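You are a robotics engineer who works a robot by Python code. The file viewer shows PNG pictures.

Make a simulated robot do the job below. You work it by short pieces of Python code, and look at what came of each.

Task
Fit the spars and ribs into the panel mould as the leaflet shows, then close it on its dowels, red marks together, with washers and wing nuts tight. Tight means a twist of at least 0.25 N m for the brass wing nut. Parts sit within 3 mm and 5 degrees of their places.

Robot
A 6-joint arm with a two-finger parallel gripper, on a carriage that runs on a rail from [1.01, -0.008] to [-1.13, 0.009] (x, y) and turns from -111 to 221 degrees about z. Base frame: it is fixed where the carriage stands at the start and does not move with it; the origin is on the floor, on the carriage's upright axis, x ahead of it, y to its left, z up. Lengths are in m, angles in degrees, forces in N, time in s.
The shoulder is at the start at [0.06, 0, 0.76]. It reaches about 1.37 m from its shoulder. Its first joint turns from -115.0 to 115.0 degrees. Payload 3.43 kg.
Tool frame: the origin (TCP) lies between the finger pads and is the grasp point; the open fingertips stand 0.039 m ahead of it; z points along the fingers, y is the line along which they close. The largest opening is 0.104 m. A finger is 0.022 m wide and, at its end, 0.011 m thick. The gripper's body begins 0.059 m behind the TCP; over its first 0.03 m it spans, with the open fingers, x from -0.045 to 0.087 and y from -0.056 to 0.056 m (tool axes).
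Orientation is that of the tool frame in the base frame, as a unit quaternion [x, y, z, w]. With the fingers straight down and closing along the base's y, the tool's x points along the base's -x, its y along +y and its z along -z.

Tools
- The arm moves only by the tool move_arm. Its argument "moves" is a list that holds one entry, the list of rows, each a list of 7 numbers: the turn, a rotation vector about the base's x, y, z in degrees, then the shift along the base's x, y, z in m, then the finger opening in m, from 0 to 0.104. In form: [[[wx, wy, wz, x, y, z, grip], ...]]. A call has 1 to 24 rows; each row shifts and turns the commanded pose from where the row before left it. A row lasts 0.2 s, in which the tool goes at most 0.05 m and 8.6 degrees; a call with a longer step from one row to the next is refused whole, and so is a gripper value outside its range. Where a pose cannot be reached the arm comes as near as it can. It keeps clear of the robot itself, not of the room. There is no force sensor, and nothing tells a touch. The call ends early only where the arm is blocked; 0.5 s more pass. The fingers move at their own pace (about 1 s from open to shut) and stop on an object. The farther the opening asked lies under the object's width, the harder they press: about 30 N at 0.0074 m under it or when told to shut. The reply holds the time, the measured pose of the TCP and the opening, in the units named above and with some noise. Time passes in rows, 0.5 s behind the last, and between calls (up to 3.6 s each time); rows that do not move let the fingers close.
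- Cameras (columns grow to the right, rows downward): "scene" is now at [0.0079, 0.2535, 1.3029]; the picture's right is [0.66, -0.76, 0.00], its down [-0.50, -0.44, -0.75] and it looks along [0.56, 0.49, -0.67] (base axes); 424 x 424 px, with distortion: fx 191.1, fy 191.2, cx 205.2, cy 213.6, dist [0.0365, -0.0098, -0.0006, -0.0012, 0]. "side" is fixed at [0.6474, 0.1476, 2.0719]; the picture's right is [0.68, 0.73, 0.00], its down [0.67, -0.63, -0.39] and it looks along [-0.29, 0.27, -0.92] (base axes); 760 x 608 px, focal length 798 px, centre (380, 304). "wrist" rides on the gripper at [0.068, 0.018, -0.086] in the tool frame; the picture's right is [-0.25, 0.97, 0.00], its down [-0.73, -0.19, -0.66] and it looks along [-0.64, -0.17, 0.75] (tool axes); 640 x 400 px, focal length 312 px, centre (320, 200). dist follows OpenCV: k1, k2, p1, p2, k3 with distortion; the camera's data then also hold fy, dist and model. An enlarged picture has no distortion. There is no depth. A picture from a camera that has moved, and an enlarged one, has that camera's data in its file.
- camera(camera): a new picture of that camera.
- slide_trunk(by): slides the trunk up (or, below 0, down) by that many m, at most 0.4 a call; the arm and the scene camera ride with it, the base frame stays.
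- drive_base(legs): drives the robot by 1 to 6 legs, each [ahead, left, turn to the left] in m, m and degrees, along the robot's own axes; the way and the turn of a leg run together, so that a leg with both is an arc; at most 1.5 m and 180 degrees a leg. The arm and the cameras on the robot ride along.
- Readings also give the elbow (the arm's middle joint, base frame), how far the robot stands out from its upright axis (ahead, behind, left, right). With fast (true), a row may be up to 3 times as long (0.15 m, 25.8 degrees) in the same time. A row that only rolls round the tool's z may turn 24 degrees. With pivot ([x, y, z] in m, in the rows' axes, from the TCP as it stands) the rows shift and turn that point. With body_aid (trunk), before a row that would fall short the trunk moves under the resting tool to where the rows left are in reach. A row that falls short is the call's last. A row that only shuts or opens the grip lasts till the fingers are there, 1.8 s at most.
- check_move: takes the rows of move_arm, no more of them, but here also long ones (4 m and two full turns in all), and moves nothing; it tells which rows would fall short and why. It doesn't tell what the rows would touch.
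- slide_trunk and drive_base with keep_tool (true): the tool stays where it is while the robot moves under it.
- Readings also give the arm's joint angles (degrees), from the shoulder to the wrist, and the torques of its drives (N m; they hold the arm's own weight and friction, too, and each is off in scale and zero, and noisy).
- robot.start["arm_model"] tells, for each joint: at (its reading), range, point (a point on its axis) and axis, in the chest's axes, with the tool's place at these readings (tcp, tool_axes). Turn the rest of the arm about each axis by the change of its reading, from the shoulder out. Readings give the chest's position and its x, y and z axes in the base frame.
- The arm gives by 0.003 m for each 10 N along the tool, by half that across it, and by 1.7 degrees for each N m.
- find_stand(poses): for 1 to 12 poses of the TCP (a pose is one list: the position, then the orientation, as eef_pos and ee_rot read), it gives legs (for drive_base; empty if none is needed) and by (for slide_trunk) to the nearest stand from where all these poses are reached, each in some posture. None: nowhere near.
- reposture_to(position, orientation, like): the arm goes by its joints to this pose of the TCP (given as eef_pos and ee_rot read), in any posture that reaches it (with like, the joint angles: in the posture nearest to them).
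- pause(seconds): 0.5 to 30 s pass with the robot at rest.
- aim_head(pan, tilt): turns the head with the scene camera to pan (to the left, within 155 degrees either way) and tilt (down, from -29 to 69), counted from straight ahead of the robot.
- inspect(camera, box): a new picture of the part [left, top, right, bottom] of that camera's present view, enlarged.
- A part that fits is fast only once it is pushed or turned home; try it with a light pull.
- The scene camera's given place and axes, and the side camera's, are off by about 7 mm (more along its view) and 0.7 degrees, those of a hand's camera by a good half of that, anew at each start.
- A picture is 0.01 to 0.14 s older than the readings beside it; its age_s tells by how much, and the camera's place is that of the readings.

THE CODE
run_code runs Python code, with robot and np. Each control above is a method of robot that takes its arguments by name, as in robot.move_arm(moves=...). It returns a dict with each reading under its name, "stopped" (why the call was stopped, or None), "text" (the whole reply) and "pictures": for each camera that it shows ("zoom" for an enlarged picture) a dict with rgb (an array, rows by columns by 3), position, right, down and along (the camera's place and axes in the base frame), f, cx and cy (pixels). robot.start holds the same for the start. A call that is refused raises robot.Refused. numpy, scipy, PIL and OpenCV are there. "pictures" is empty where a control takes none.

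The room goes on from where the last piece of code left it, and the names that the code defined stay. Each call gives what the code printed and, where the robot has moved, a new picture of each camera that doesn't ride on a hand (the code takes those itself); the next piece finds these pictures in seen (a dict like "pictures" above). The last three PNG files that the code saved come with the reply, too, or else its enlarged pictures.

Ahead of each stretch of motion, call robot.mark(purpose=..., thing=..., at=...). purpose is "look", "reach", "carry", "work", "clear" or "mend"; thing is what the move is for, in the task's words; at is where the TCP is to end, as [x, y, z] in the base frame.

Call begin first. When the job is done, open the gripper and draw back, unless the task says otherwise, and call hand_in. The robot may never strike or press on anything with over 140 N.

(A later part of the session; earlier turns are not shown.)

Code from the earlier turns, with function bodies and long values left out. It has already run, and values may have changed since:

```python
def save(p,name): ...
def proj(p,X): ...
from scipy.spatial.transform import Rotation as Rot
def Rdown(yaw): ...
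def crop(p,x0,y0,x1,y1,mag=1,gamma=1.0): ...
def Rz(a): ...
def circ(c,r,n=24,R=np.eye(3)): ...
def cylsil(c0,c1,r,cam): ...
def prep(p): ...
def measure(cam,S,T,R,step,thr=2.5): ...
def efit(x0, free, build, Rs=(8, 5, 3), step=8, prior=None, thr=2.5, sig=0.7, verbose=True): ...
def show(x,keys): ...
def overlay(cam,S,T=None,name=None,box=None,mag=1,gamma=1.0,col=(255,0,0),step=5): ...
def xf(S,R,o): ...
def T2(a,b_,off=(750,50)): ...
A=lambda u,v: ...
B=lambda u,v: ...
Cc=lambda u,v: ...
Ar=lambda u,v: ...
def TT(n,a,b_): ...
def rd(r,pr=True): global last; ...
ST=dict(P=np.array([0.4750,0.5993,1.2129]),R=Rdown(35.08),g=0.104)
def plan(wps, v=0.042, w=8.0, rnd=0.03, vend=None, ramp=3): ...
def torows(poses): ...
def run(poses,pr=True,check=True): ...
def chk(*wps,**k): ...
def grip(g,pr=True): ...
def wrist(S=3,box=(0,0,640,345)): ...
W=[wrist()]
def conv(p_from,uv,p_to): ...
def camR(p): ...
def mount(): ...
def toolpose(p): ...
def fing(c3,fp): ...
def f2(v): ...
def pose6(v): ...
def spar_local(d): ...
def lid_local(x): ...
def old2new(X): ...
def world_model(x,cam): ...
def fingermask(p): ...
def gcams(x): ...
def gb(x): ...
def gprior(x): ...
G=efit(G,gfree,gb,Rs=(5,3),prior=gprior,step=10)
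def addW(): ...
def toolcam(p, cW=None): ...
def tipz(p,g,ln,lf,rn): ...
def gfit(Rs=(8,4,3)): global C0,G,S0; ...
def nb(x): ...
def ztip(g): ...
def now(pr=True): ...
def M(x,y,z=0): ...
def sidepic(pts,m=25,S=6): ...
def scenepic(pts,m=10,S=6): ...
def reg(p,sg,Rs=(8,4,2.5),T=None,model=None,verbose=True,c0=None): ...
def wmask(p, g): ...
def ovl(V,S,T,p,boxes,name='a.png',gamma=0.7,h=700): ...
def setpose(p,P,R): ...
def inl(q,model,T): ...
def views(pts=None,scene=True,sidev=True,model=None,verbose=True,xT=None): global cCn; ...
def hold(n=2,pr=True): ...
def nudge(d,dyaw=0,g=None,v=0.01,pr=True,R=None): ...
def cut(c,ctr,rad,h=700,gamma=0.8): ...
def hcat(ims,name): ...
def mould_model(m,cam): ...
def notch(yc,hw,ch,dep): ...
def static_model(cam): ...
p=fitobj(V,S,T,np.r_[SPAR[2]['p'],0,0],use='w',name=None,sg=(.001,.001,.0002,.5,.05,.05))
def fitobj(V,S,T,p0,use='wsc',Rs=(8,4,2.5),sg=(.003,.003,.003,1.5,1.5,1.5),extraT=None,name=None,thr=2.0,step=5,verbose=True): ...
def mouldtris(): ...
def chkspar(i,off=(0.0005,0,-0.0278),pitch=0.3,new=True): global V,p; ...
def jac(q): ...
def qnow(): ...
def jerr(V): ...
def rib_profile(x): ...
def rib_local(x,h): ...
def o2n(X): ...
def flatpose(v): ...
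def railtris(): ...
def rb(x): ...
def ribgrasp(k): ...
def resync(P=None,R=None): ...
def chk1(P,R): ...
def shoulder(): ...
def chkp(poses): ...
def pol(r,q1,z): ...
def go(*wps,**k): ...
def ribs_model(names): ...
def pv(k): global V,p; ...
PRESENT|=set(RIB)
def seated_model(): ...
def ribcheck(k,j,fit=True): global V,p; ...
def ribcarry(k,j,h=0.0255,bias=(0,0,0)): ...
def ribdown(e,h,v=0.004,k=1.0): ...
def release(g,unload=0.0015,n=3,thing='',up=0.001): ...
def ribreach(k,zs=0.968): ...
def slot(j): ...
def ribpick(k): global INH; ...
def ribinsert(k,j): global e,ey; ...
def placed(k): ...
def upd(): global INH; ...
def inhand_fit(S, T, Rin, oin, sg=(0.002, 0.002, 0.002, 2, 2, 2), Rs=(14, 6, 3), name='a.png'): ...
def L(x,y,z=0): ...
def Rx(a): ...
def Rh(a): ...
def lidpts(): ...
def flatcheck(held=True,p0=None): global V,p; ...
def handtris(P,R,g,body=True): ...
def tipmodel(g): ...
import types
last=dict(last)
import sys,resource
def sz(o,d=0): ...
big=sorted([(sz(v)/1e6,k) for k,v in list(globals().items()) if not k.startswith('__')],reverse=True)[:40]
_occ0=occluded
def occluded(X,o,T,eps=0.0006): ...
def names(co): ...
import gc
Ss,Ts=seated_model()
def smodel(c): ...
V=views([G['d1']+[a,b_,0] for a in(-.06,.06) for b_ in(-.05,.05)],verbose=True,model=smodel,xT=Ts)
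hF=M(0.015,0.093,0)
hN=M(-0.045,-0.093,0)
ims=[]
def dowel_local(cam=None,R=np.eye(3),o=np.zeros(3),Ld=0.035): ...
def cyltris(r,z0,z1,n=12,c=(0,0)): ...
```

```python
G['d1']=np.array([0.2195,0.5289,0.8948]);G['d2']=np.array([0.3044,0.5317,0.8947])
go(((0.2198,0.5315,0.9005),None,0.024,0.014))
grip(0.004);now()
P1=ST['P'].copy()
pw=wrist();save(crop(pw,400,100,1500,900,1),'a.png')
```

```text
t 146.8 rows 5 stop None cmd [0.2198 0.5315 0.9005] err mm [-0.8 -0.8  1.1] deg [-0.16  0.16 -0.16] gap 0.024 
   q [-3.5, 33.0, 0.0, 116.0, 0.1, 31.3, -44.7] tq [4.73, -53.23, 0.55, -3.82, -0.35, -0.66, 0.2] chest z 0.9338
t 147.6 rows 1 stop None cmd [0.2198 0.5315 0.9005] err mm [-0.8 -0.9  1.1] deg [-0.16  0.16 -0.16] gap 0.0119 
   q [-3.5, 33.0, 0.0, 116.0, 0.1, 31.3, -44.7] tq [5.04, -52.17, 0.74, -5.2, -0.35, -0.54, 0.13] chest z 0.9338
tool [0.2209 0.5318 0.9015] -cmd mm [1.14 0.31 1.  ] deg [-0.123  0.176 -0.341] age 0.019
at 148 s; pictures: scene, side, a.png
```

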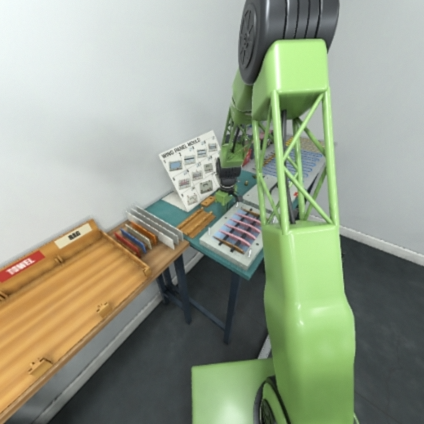

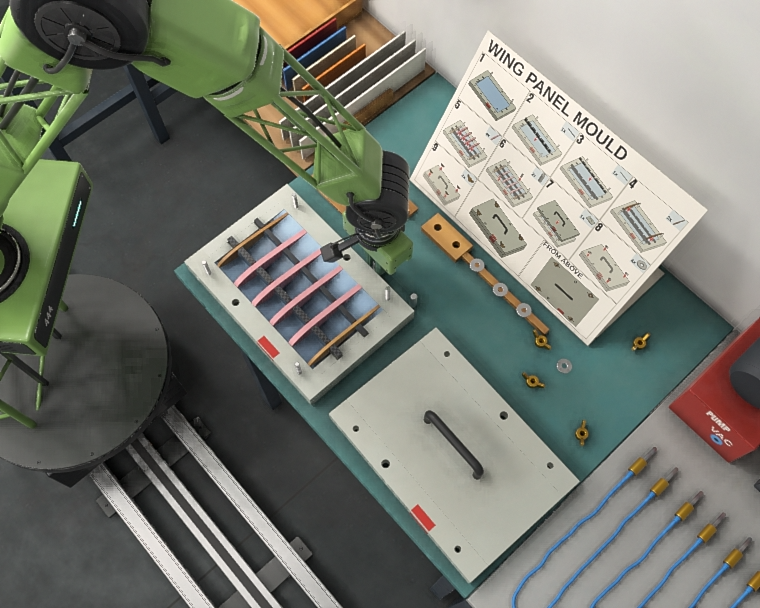

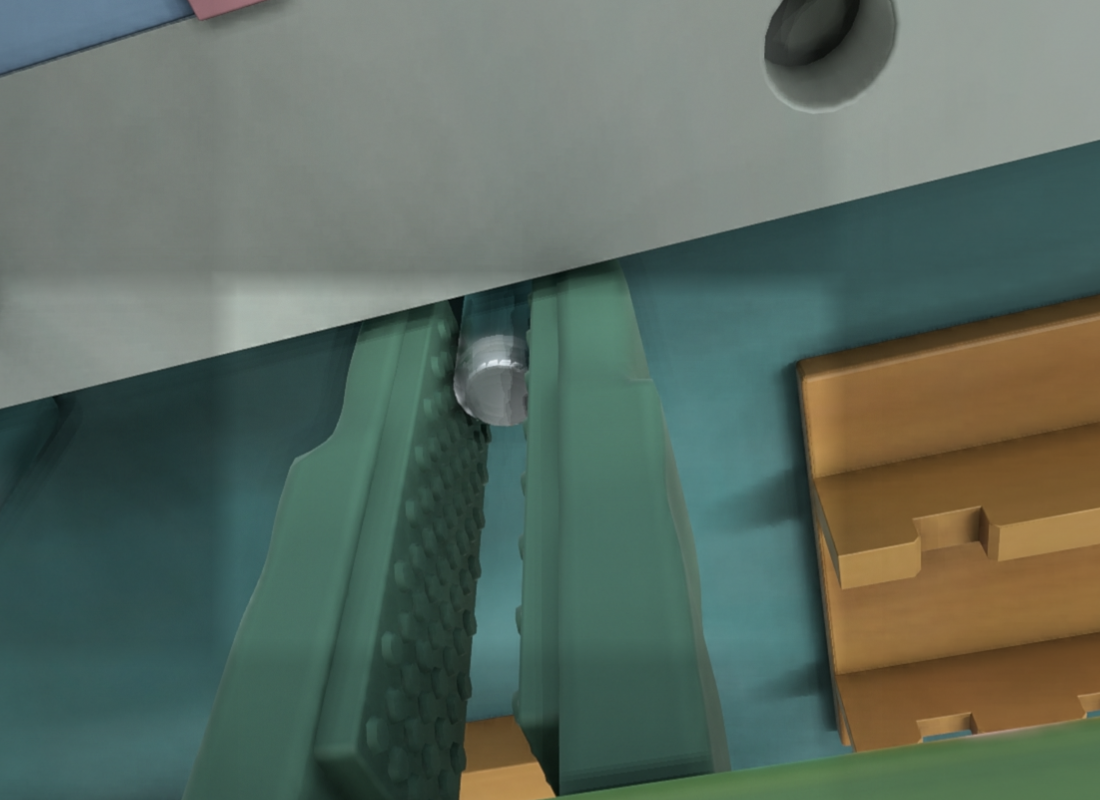

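```python
PRESENT.discard('d1')
tg=hF+[0.0002,0.0024,0.0413+0.004]
robot.mark(purpose='carry',thing='dowel',at=[float(a) for a in hF+[0,0.0024,0.0275]])
go((P1+[0,0.001,0.046],None,None,0.025),(tg+[0,0,0.012],None,None,0.025),(tg,None,None,0.01),rnd=0.012)
```

```text
t 149.5 rows 7 stop None cmd [0.1775 0.5031 0.9352] err mm [-1.2  0.2  0.8] deg [-0.16  0.16 -0.16] gap 0.0119 
   q [-4.4, 27.9, 0.0, 121.0, 0.1, 31.4, -43.8] tq [4.96, -47.19, 0.72, -5.4, -0.3, -0.53, 0.18] chest z 0.9338
at 149 s; pictures: scene, side
```

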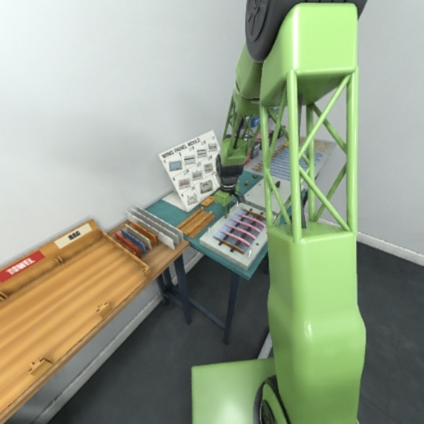

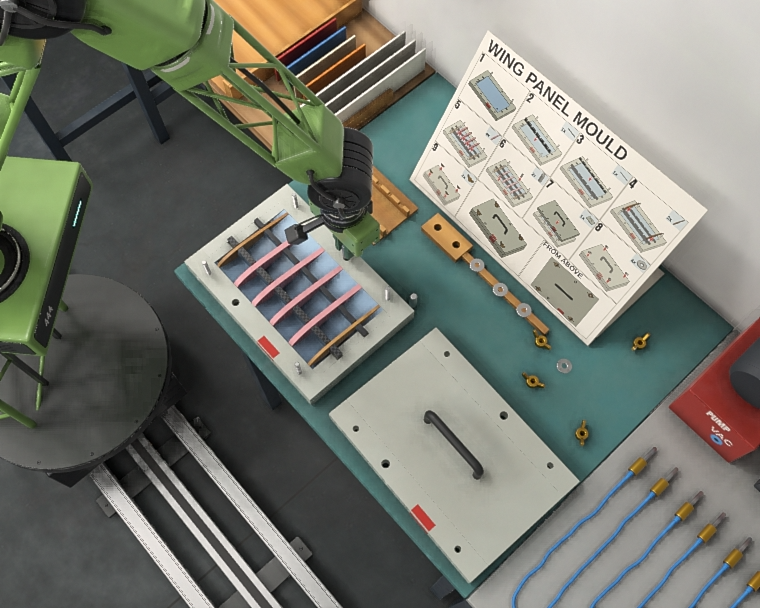

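```python
DT=cyltris(0.0058,-0.035,-0.0005)
def dowel_full(cam=None,R=np.eye(3),o=np.zeros(3)):
    cl=dict(position=R.T@(cam['position']-o))
    return np.concatenate([circ((0,0,0),G['dr'],16),cylsil((0,0,-0.004),(0,0,-0.031),0.006,cl),circ((0,0,-0.035),0.0045,16)])
def dowelcheck(h,oin=(0.0022,0,0.0065)):
    global V,p
    og=np.array(last['eef_pos'])+ST['R']@np.array(oin)
    V=views([h+[a,b_,c] for a in(-.03,.03) for b_ in(-.03,.03) for c in(0,.04)],verbose=False,model=smodel,xT=np.concatenate([Ts,xf(cyltris(0.0065,-0.035,0),np.eye(3),og)]))
    og=V['P']+V['R']@np.array(oin)
    print('seen-cmd',((V['P']-ST['P'])*1000).round(2),Rot.from_matrix(V['R']@ST['R'].T).as_rotvec(degrees=True).round(2),'by hand bottom off',((og-[0,0,0.035]-h)*1000).round(2))
    p=fitobj(V,dowel_full,cyltris(0.0042,-0.035,-0.001),np.r_[og,0,0,0],Rs=(8,4,2.5),sg=(.001,.001,.001,0.01,1.5,1.5),extraT=Ts,step=4)
    R,o=pose6(p);b_=o+R@[0,0,-0.035]
    print('top off',((o-h)*1000).round(2),'bottom off',((b_-h)*1000).round(2),'tilt',p[4:].round(2),'in hand',(V['R'].T@(o-V['P'])*1000).round(2))
    ovl(V,dowel_full,cyltris(0.0042,-0.035,-0.001),p,[('w',h+[0,0,0.018],0.022),('s',h+[0,0,0.012],0.025),('c',h+[0,0,0.012],0.03)],'a.png',h=620)
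    return b_-h,V['R'].T@(o-V['P'])
print(Rdown(90))
e,oin=dowelcheck(hF)
```

```text
[[-0. -1.  0.]
 [-1.  0.  0.]
 [ 0.  0. -1.]]
seen-cmd [-0.89 -0.65  0.83] [-0.06  0.19 -0.29] by hand bottom off [-0.73 -0.45  4.63]
n [70, 13, 14] med [0.25, 0.6, 0.63]
pose [ 0.1767  0.5007  0.9294 -0.      0.2955 -1.0194] sd mm [0.11 0.13 0.21] [0.01 0.14 0.15] slack mm [array([0.08, 0.01, 0.01]), array([-0.04,  0.02,  0.02]), array([-0.05, -0.13, -0.12])]
top off [-0.62  0.07 39.53] bottom off [-0.8  -0.55  4.54] tilt [ 0.3  -1.02] in hand [ 1.67 -0.1   6.6 ]
at 149 s; pictures: a.png
```

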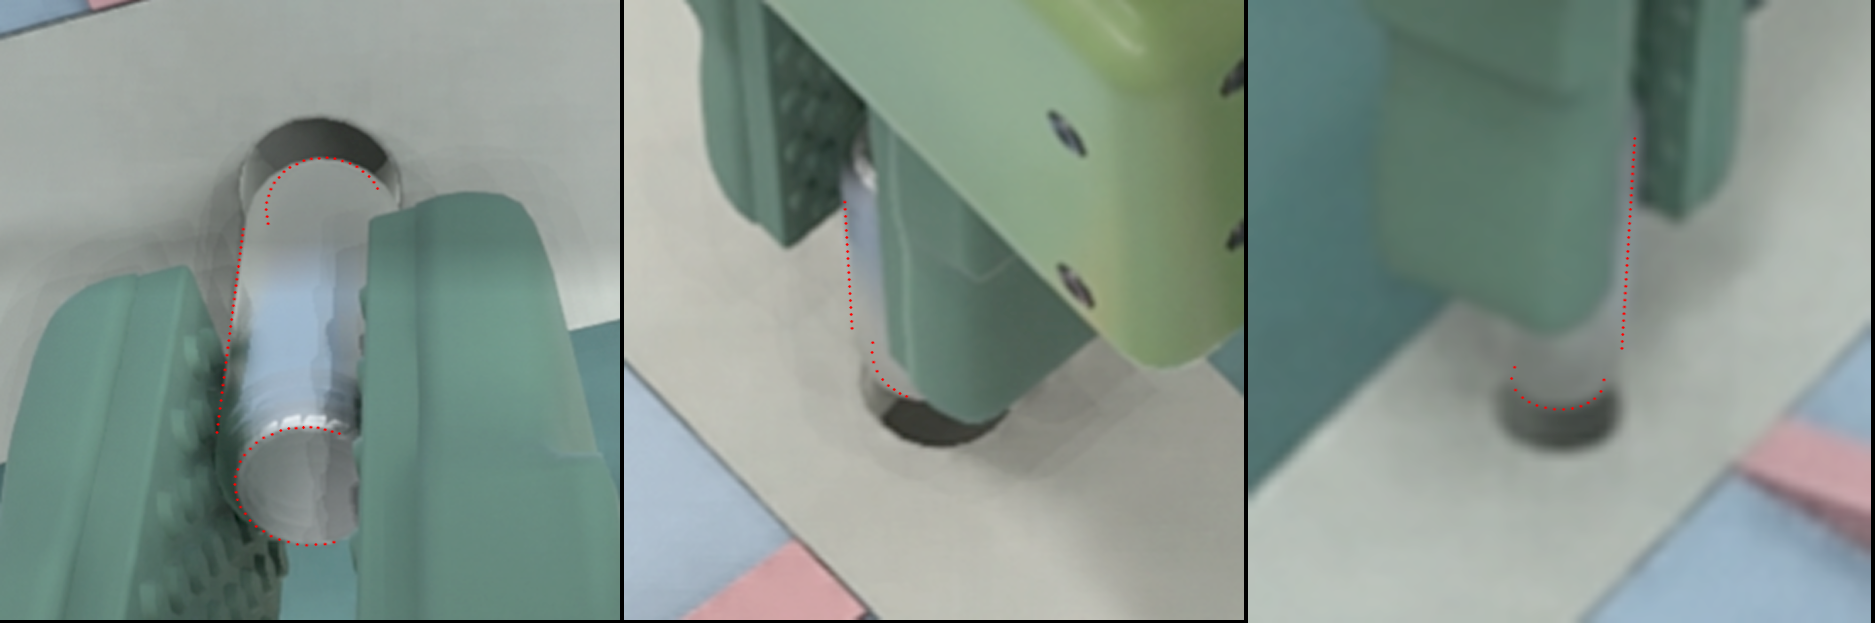

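```python
P0=ST['P'].copy()
go((P0+[0.0005,0.0003,-0.004],None,None,0.004),(P0+[0.0005,0.0003,-0.0175],None,None,0.005),ramp=2)
```

```text
t 150.9 rows 5 stop None cmd [0.178  0.5034 0.9177] err mm [-0.4 -0.1  0.5] deg [ 0.    0.16 -0.16] gap 0.0119 
   q [-4.3, 29.2, 0.0, 121.7, 0.3, 29.3, -44.1] tq [5.81, -47.3, 0.9, -2.84, -0.63, -0.07, 0.1] chest z 0.9338
at 151 s; pictures: scene, side
```

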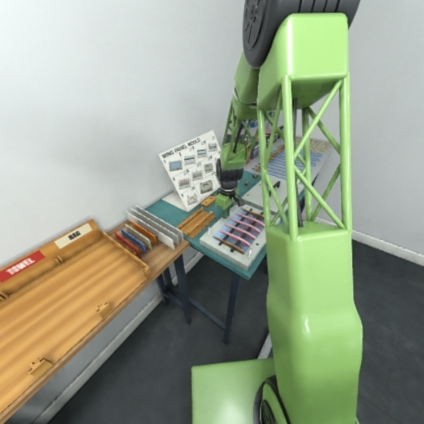

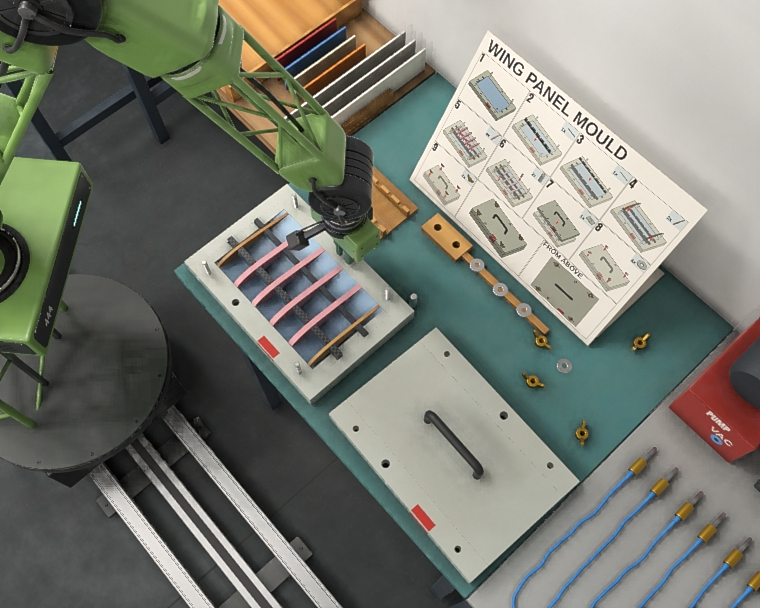

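```python
def dowel_top(cam=None,R=np.eye(3),o=np.zeros(3)):
    cl=dict(position=R.T@(cam['position']-o))
    return np.concatenate([circ((0,0,0),G['dr'],16),cylsil((0,0,-0.004),(0,0,-0.019),0.006,cl)])
def dowelin(h,oin,held=True):
    global V,p
    og=np.array(last['eef_pos'])+ST['R']@np.array(oin) if held else h+[0,0,0.021]
    V=views([h+[a,b_,c] for a in(-.03,.03) for b_ in(-.03,.03) for c in(0,.04)],verbose=False,model=smodel,xT=np.concatenate([Ts,xf(cyltris(0.0065,-0.035,0),np.eye(3),og)]))
    if held: og=V['P']+V['R']@np.array(oin)
    print('seen-cmd',((V['P']-ST['P'])*1000).round(2),Rot.from_matrix(V['R']@ST['R'].T).as_rotvec(degrees=True).round(2),'by hand top off',((og-h)*1000).round(2))
    p=fitobj(V,dowel_top,None,np.r_[og,0,0,0],Rs=(8,4,2.5),sg=(.001,.001,.001,0.01,1.5,1.5),extraT=Ts,step=4,verbose=False)
    R,o=pose6(p)
    print('top off',((o-h)*1000).round(2),'tilt',p[4:].round(2),'in hand',(V['R'].T@(o-V['P'])*1000).round(2))
    ovl(V,dowel_top,None,p,[('w',h+[0,0,0.012],0.022),('s',h+[0,0,0.012],0.025),('c',h+[0,0,0.012],0.03)],'a.png',h=620)
dowelin(hF,oin)
```

```text
seen-cmd [-0.48 -1.23  0.89] [ 0.42  0.08 -0.33] by hand top off [ 0.3  -0.16 22.08]
top off [ 0.24 -0.32 22.27] tilt [ 0.21 -0.53] in hand [ 1.83 -0.04  6.41]
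at 151 s; pictures: a.png
```

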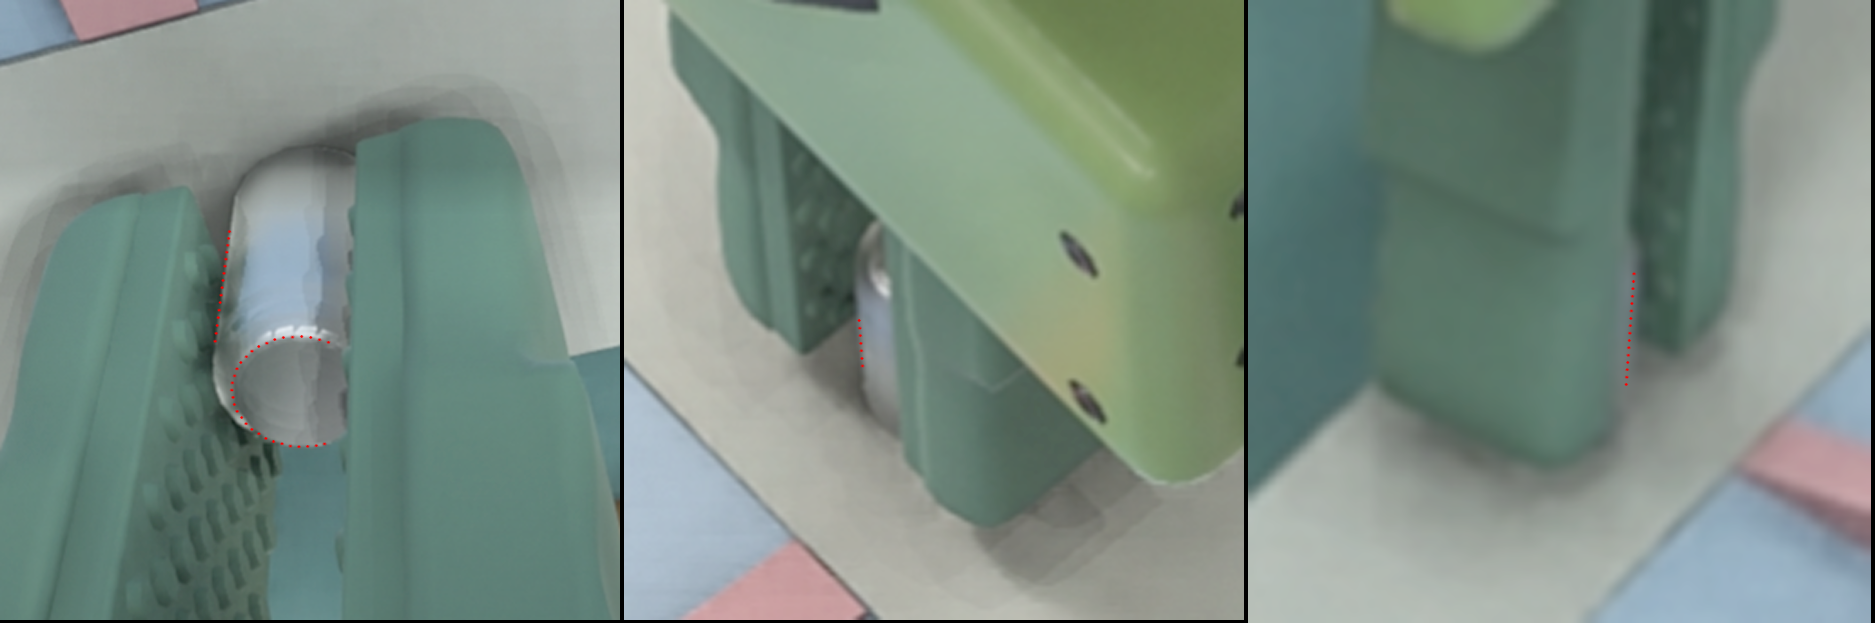

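```python
robot.mark(purpose='work',thing='dowel',at=[float(a) for a in ST['P']+[0,0,-0.003]])
nudge([0,0,-0.0032],v=0.004)
```

```text
t 151.6 rows 3 stop None cmd [0.178  0.5034 0.9145] err mm [-0.8  1.5  3. ] deg [-0.08  0.08 -0.16] gap 0.0119 
   q [-4.4, 29.3, 0.0, 121.8, 0.1, 29.1, -43.8] tq [4.7, -44.09, 0.5, -2.73, -0.35, -0.54, 0.11] chest z 0.9339
at 152 s; pictures: scene, side
```

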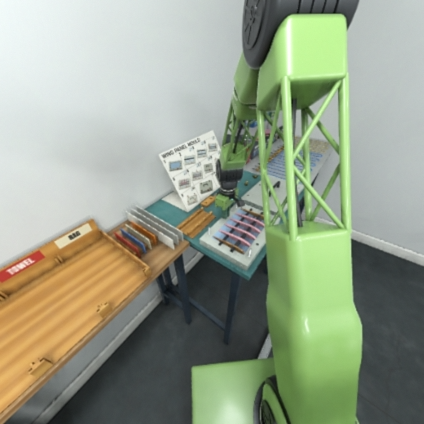

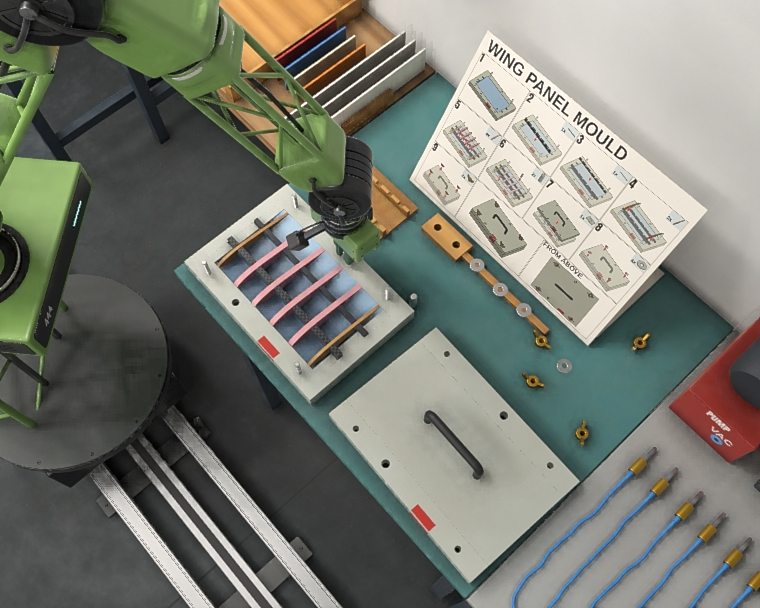

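```python
dowelin(hF,oin)
```

```text
seen-cmd [-0.78 -1.19  2.49] [ 0.4  -0.04 -0.32] by hand top off [ 0.02 -0.12 20.48]
top off [-0.05 -0.3  20.69] tilt [ 0.02 -0.59] in hand [ 1.85 -0.03  6.39]
at 152 s; pictures: a.png
```

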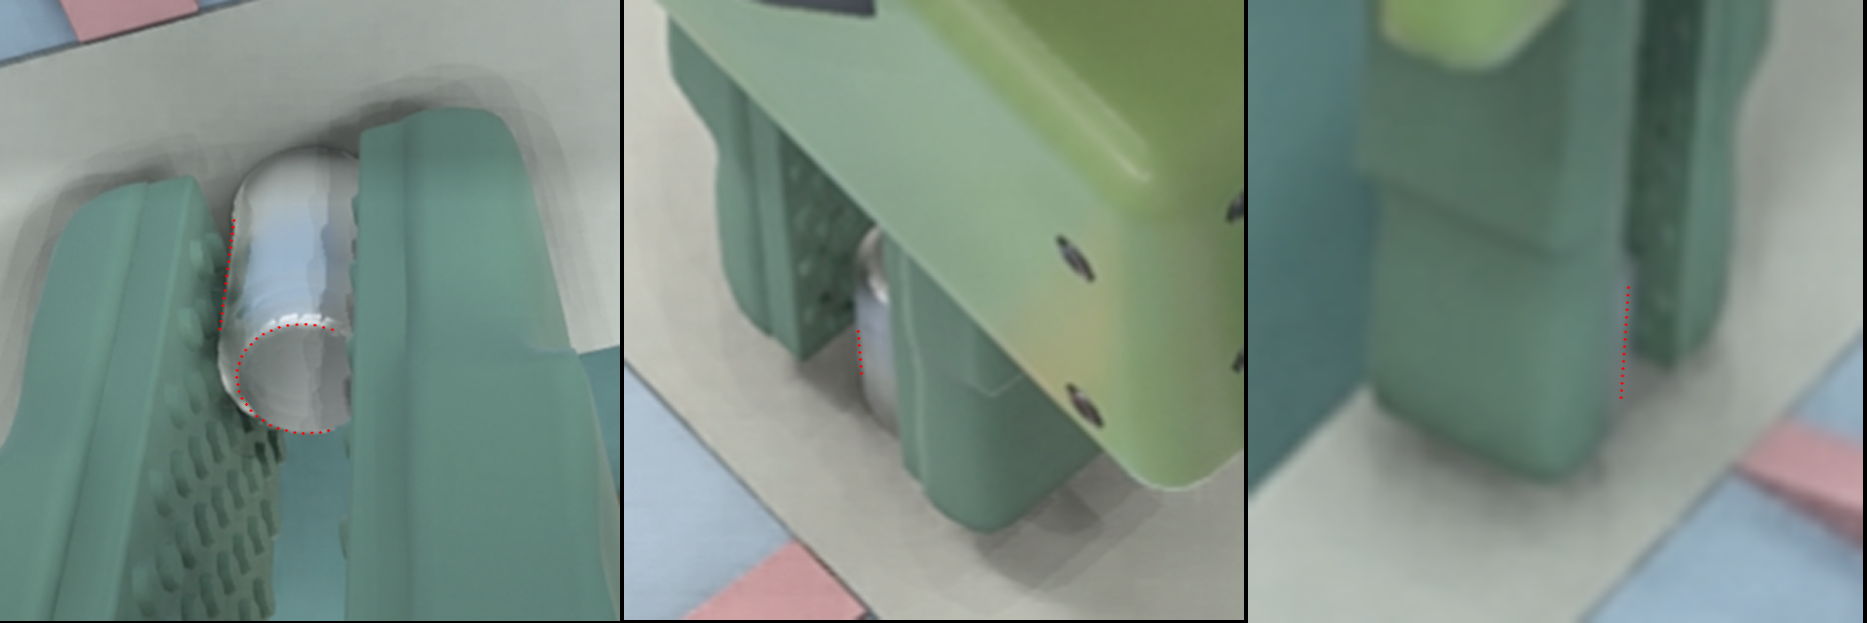

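```python
nudge([0,0,-0.003],v=0.004)
```

```text
t 152.3 rows 3 stop None cmd [0.178  0.5034 0.9115] err mm [-0.8  1.5  5.8] deg [-0.08  0.08 -0.16] gap 0.0119 
   q [-4.4, 29.3, 0.0, 121.7, 0.0, 29.1, -43.8] tq [4.57, -39.11, 0.77, -0.05, -0.46, -0.51, 0.12] chest z 0.934
at 152 s; pictures: scene, side
```

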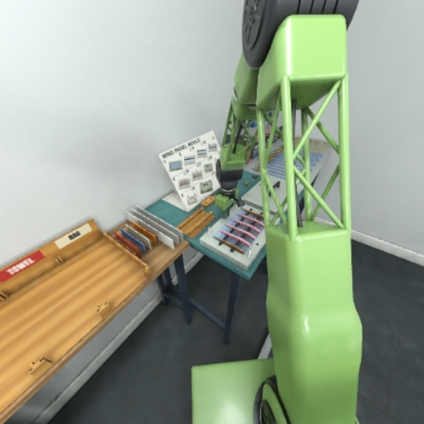

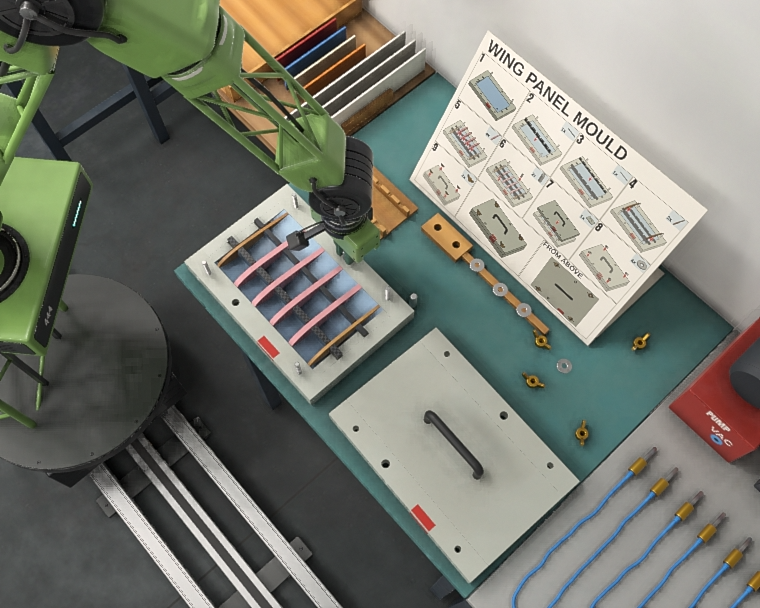

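```python
dowelin(hF,oin)
```

```text
seen-cmd [-0.7  -1.14  5.38] [ 0.36 -0.02 -0.33] by hand top off [ 0.09 -0.07 20.37]
top off [ 0.   -0.25 20.62] tilt [ 0.01 -0.6 ] in hand [ 1.86 -0.02  6.35]
at 152 s; pictures: a.png
```

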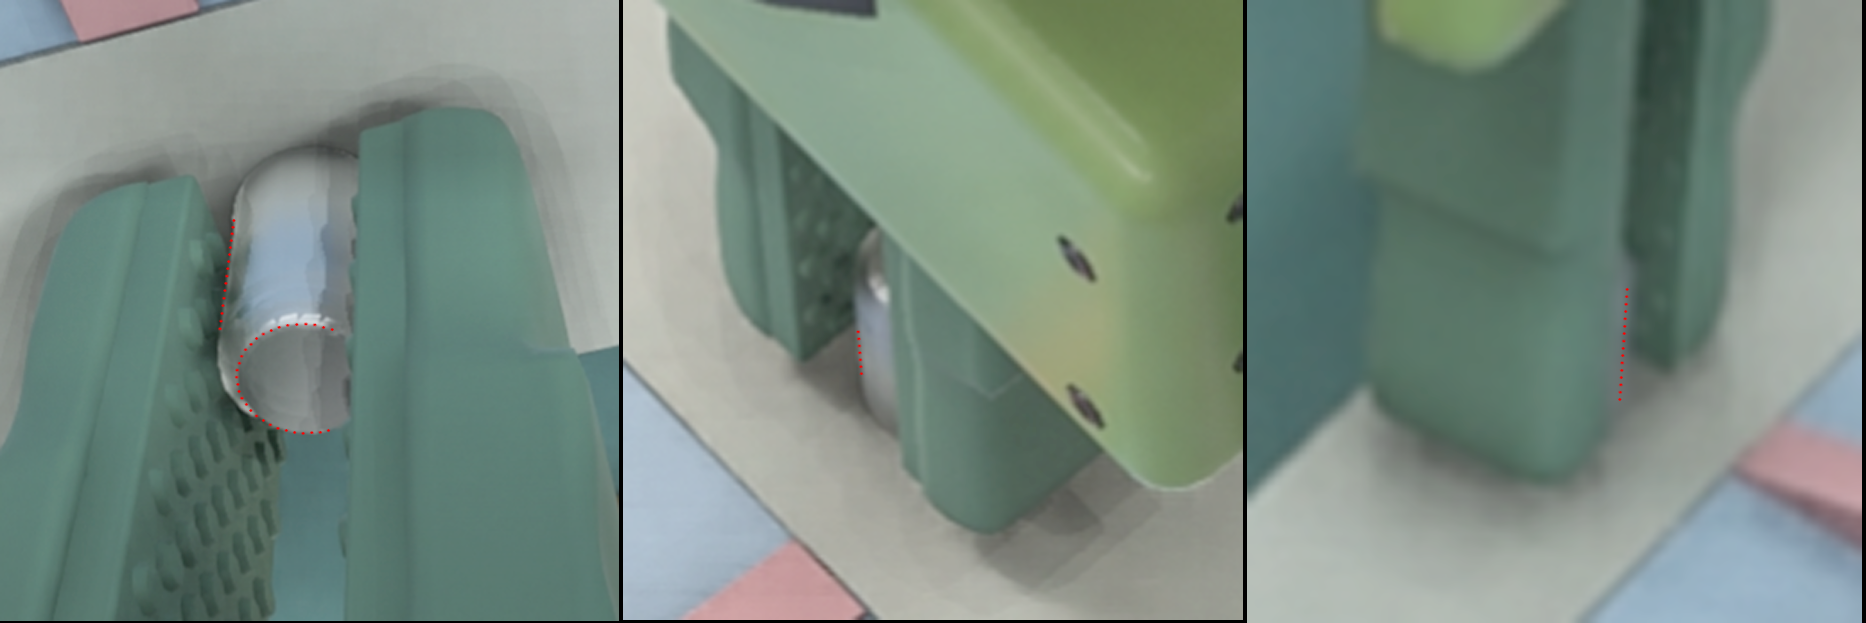

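```python
G['dF']=hF+[0,0,0.0207]
release(0.024,unload=0.0038,n=3,thing='dowel')
robot.mark(purpose='reach',thing='dowel',at=[0.3047,0.5338,0.9005])
go((ST['P']+[0,0,0.045],None,0.024,0.025),((0.3047,0.534,0.964),None,0.024),((0.3047,0.534,0.927),None,0.024,0.018),rnd=0.02)
```

```text
t 153.4 rows 4 stop None cmd [0.178  0.5034 0.9163] err mm [-0.8  1.5  1. ] deg [-0.08  0.08 -0.16] gap 0.0236 
   q [-4.4, 29.3, 0.0, 121.8, 0.0, 29.1, -43.8] tq [4.84, -48.05, 1.23, -4.57, -0.23, -0.64, 0.03] chest z 0.9338
t 155.5 rows 9 stop None cmd [0.3047 0.534  0.927 ] err mm [-0.5  2.2  1.2] deg [ 0.    0.16 -0.16] gap 0.0236 
   q [0.9, 34.9, 0.0, 106.6, 0.0, 38.8, -49.0] tq [4.6, -56.13, 0.82, -5.78, -0.41, -0.54, 0.1] chest z 0.9338
at 156 s; pictures: scene, side
```

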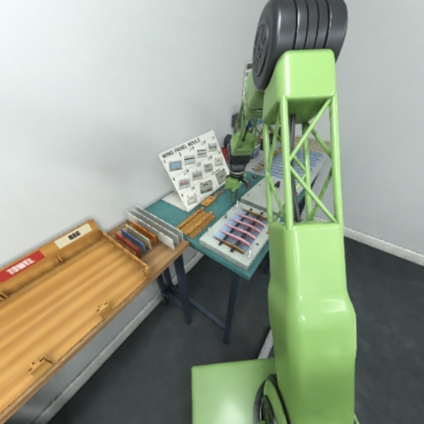

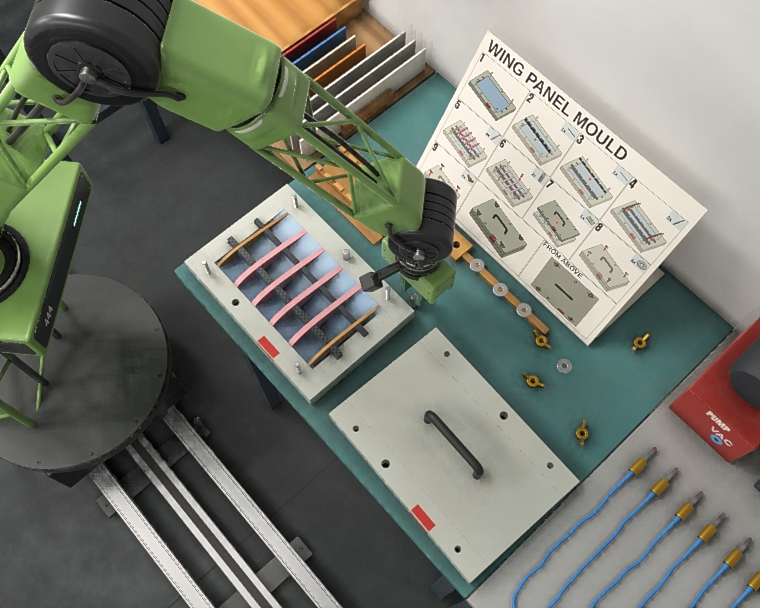

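```python
def smodel(c):
    S=[static_model(c),Ss]
    for k in('dF','dN'):
        if k in G: S.append(circ(G[k],G['dr'],12))
    return np.concatenate(S)
V=views([G['d2']+[a,b_,0] for a in(-.06,.06) for b_ in(-.05,.05)],verbose=False,model=smodel,xT=Ts,scene=False)
print('seen-cmd',((V['P']-ST['P'])*1000).round(2),'to dowel',((V['P']-G['d2'])*1000).round(2))
overlay(V['w'],smodel(V['w']),np.concatenate([V['w']['T'],Ts]),'a.png',mag=0.8)
```

```text
seen-cmd [-0.63  0.07  0.44] to dowel [-0.33  2.37 32.74]
at 156 s; pictures: a.png
```

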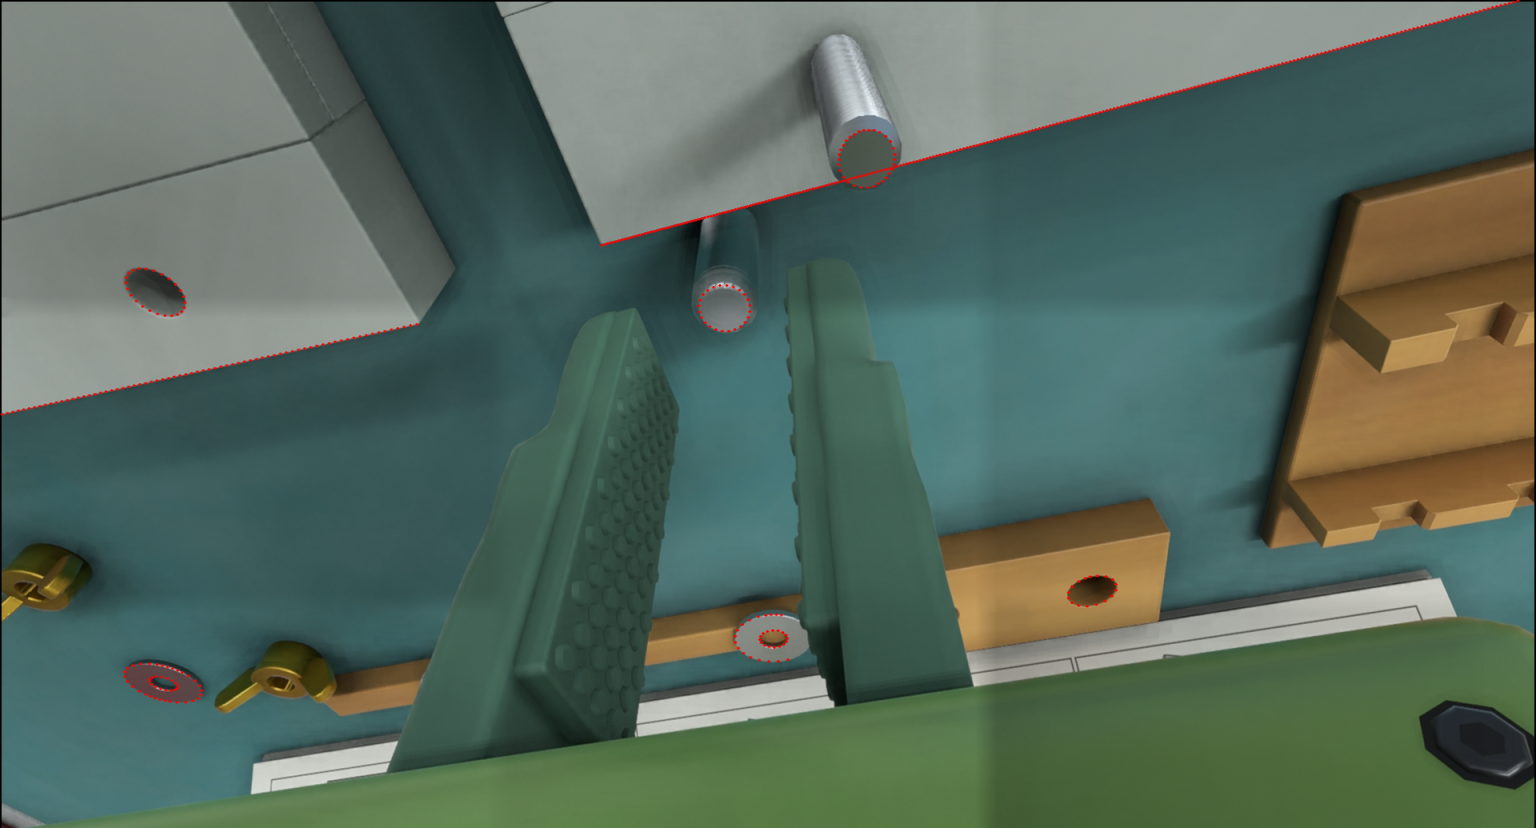

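```python
WN=[V['w']]
go(((0.3048,0.5337,0.9005),None,0.024,0.014))
r=grip(0.004)
assert 0.010<r['finger_gap']<0.013
PRESENT.discard('d2')
P1=ST['P'].copy()
tg=hN+[0.0008,0.0028,0.0413+0.004]
robot.mark(purpose='carry',thing='dowel',at=[float(a) for a in hN+[0,0.0024,0.0275]])
go((P1+[0,0.001,0.088],None,None,0.03),((tg[0]+0.01,tg[1]+0.012,0.972),None,None),(tg+[0,0,0.012],None,None,0.025),(tg,None,None,0.01),rnd=0.02)
```

```text
t 156.8 rows 4 stop None cmd [0.3048 0.5337 0.9005] err mm [ 1.1  0.9 -0.4] deg [-0.08  0.08 -0.16] gap 0.0236 
   q [0.9, 36.5, 0.0, 107.5, 0.0, 36.2, -49.1] tq [4.56, -56.54, 0.39, -5.98, -0.27, -0.56, 0.15] chest z 0.9338
t 157.5 rows 1 stop None cmd [0.3048 0.5337 0.9005] err mm [0.8 1.6 0.1] deg [-0.08  0.08 -0.16] gap 0.0122 
   q [0.9, 36.4, 0.0, 107.5, 0.0, 36.3, -49.1] tq [4.56, -56.26, 0.68, -5.74, -0.28, -0.49, 0.25] chest z 0.9338
t 160.6 rows 14 stop None cmd [0.117  0.3178 0.9352] err mm [-1.5  0.6  0.7] deg [ 0.    0.16 -0.16] gap 0.0122 
   q [5.9, 19.5, 0.0, 140.7, -0.1, 20.0, -54.0] tq [4.3, -36.74, 1.02, -1.75, -0.19, -0.35, 0.15] chest z 0.9338
at 161 s; pictures: scene, side
```

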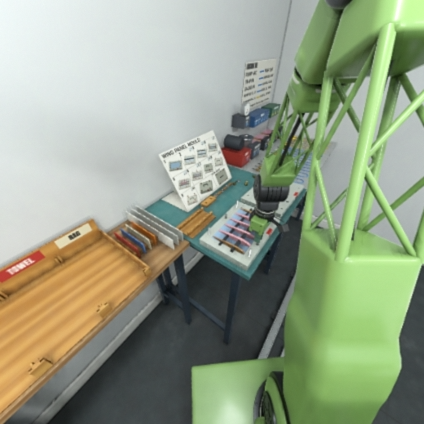

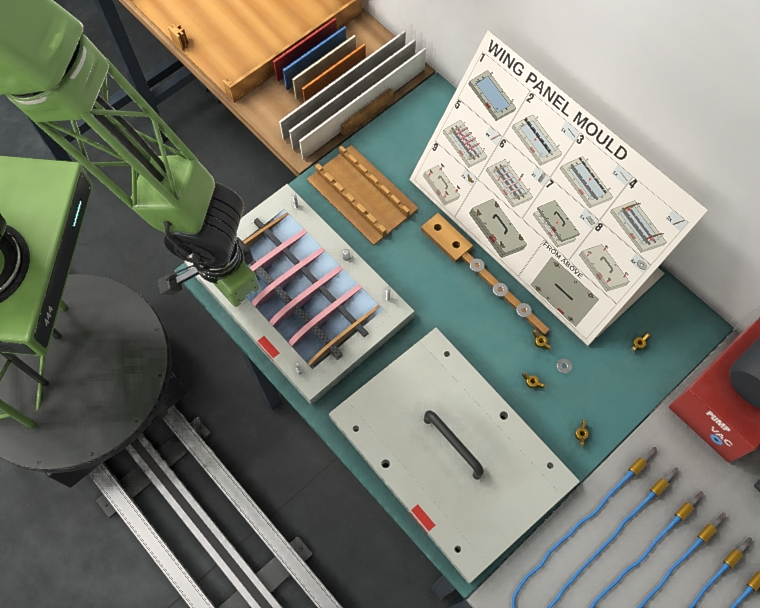

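```python
e,oin=dowelcheck(hN)
```

```text
seen-cmd [-0.68 -0.87  1.17] [-0.38  0.27 -0.18] by hand bottom off [ 0.08 -0.32  4.99]
n [70, 0, 6] med [0.23, None, 0.1]
pose [ 0.1164  0.3151  0.9297 -0.      0.9642 -1.2847] sd mm [0.16 0.21 0.3 ] [0.01 0.15 0.17] slack mm [array([0.01, 0.01, 0.01]), array([-0., -0.,  0.]), array([-0.03, -0.04, -0.03])]
top off [ 0.23  0.06 39.81] bottom off [-0.36 -0.73  4.83] tilt [ 0.96 -1.28] in hand [ 1.83 -0.15  6.67]
at 161 s; pictures: a.png
```

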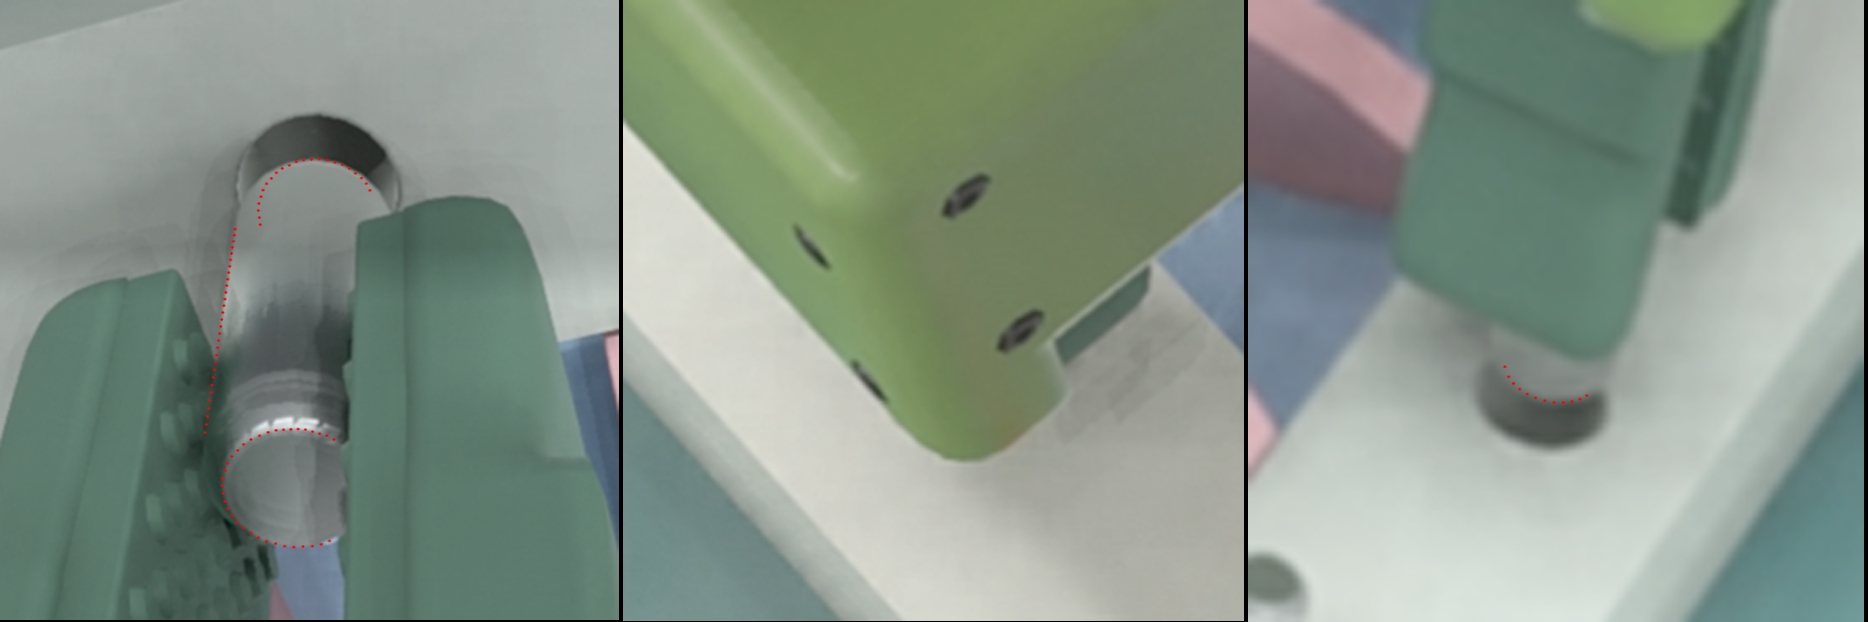

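```python
P0=ST['P'].copy()
go((P0+[0.0001,0.0003,-0.004],None,None,0.004),(P0+[0.0001,0.0003,-0.0232],None,None,0.005),ramp=2)
```

```text
t 162.0 rows 6 stop None cmd [0.1171 0.3181 0.912 ] err mm [ 0.2 -0.   4.9] deg [-0.08  0.08 -0.16] gap 0.0122 
   q [5.9, 21.4, 0.0, 141.7, -0.1, 17.0, -53.9] tq [4.7, -31.38, 0.98, 0.36, -0.26, -0.43, 0.05] chest z 0.934
at 162 s; pictures: scene, side
```

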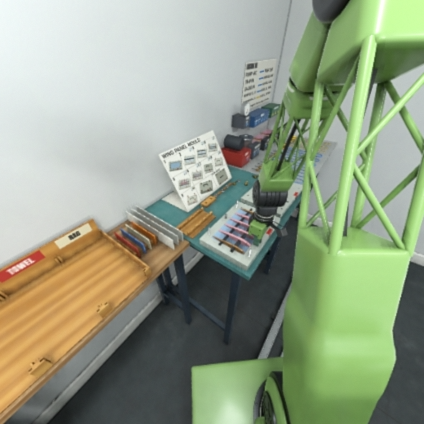

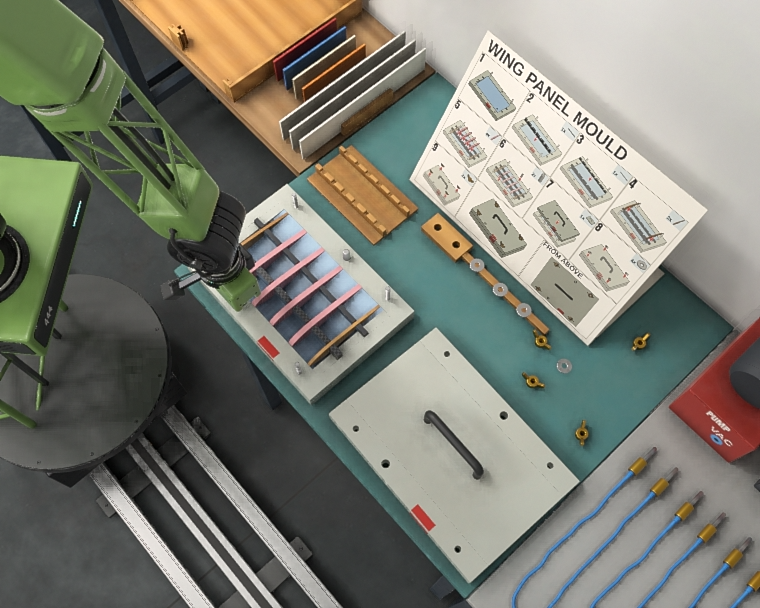

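```python
dowelin(hN,oin)
```

```text
seen-cmd [-0.94 -1.41  5.42] [-0.31  0.24 -0.17] by hand top off [ 0.07 -0.17 20.86]
top off [ 0.22  0.19 20.36] tilt [ 0.5  -0.88] in hand [ 1.47 -0.3   7.17]
at 162 s; pictures: a.png
```

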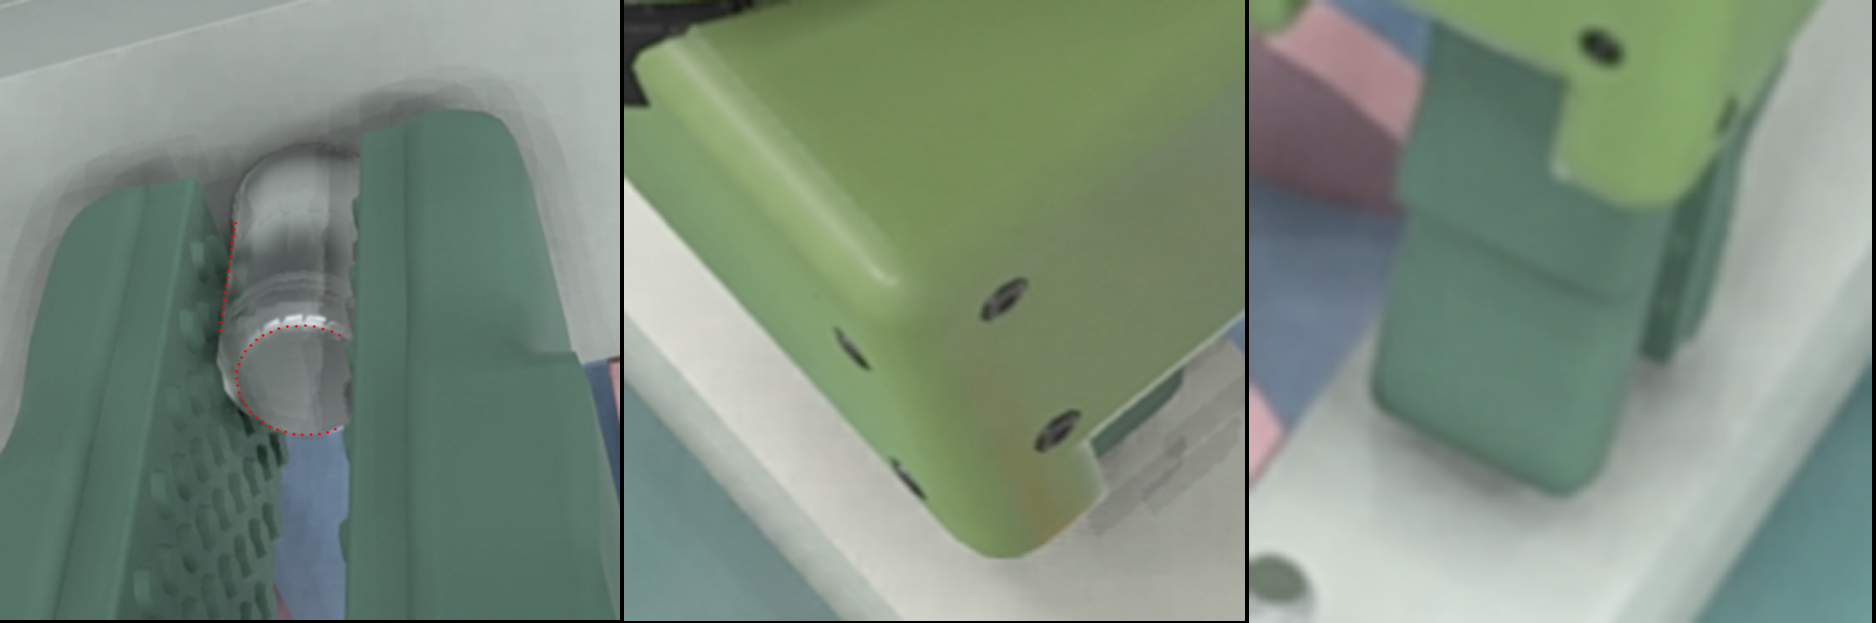

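```python
G['dN']=hN+[0,0,0.0207]
lc=G['lid'][:3]
ps=sidepic([lc+[a,b_,c] for a in(-.09,.09) for b_ in(-.04,.04) for c in(0,.06)],5)
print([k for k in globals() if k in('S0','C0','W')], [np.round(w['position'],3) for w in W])
gc_=gcams(G);print(len(gc_),[np.round(c['position'],3) for c in gc_])
ims=[cut(ps,lc+[0,0,0.025],0.085,h=640)]
for c in gc_[1:]:
    try:
        uv=proj(c,lc+[0,0,0.025]);print(uv,c['rgb'].shape)
        if 0<uv[0]<c['rgb'].shape[1] and 0<uv[1]<c['rgb'].shape[0]: ims.append(cut(c,lc+[0,0,0.025],0.085,h=640))
    except Exception as e: print(e)
hcat(ims[:3],'a.png')
if len(ims)>3: hcat(ims[3:6],'b.png')
```

```text
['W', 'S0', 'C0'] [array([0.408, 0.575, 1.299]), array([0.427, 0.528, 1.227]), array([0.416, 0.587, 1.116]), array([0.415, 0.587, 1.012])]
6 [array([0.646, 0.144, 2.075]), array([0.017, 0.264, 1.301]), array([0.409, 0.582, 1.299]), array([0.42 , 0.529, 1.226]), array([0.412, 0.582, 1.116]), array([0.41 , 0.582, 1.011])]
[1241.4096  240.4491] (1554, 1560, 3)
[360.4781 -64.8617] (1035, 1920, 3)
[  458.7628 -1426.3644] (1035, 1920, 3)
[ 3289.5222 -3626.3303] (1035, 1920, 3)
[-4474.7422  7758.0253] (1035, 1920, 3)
at 162 s; pictures: a.png
```

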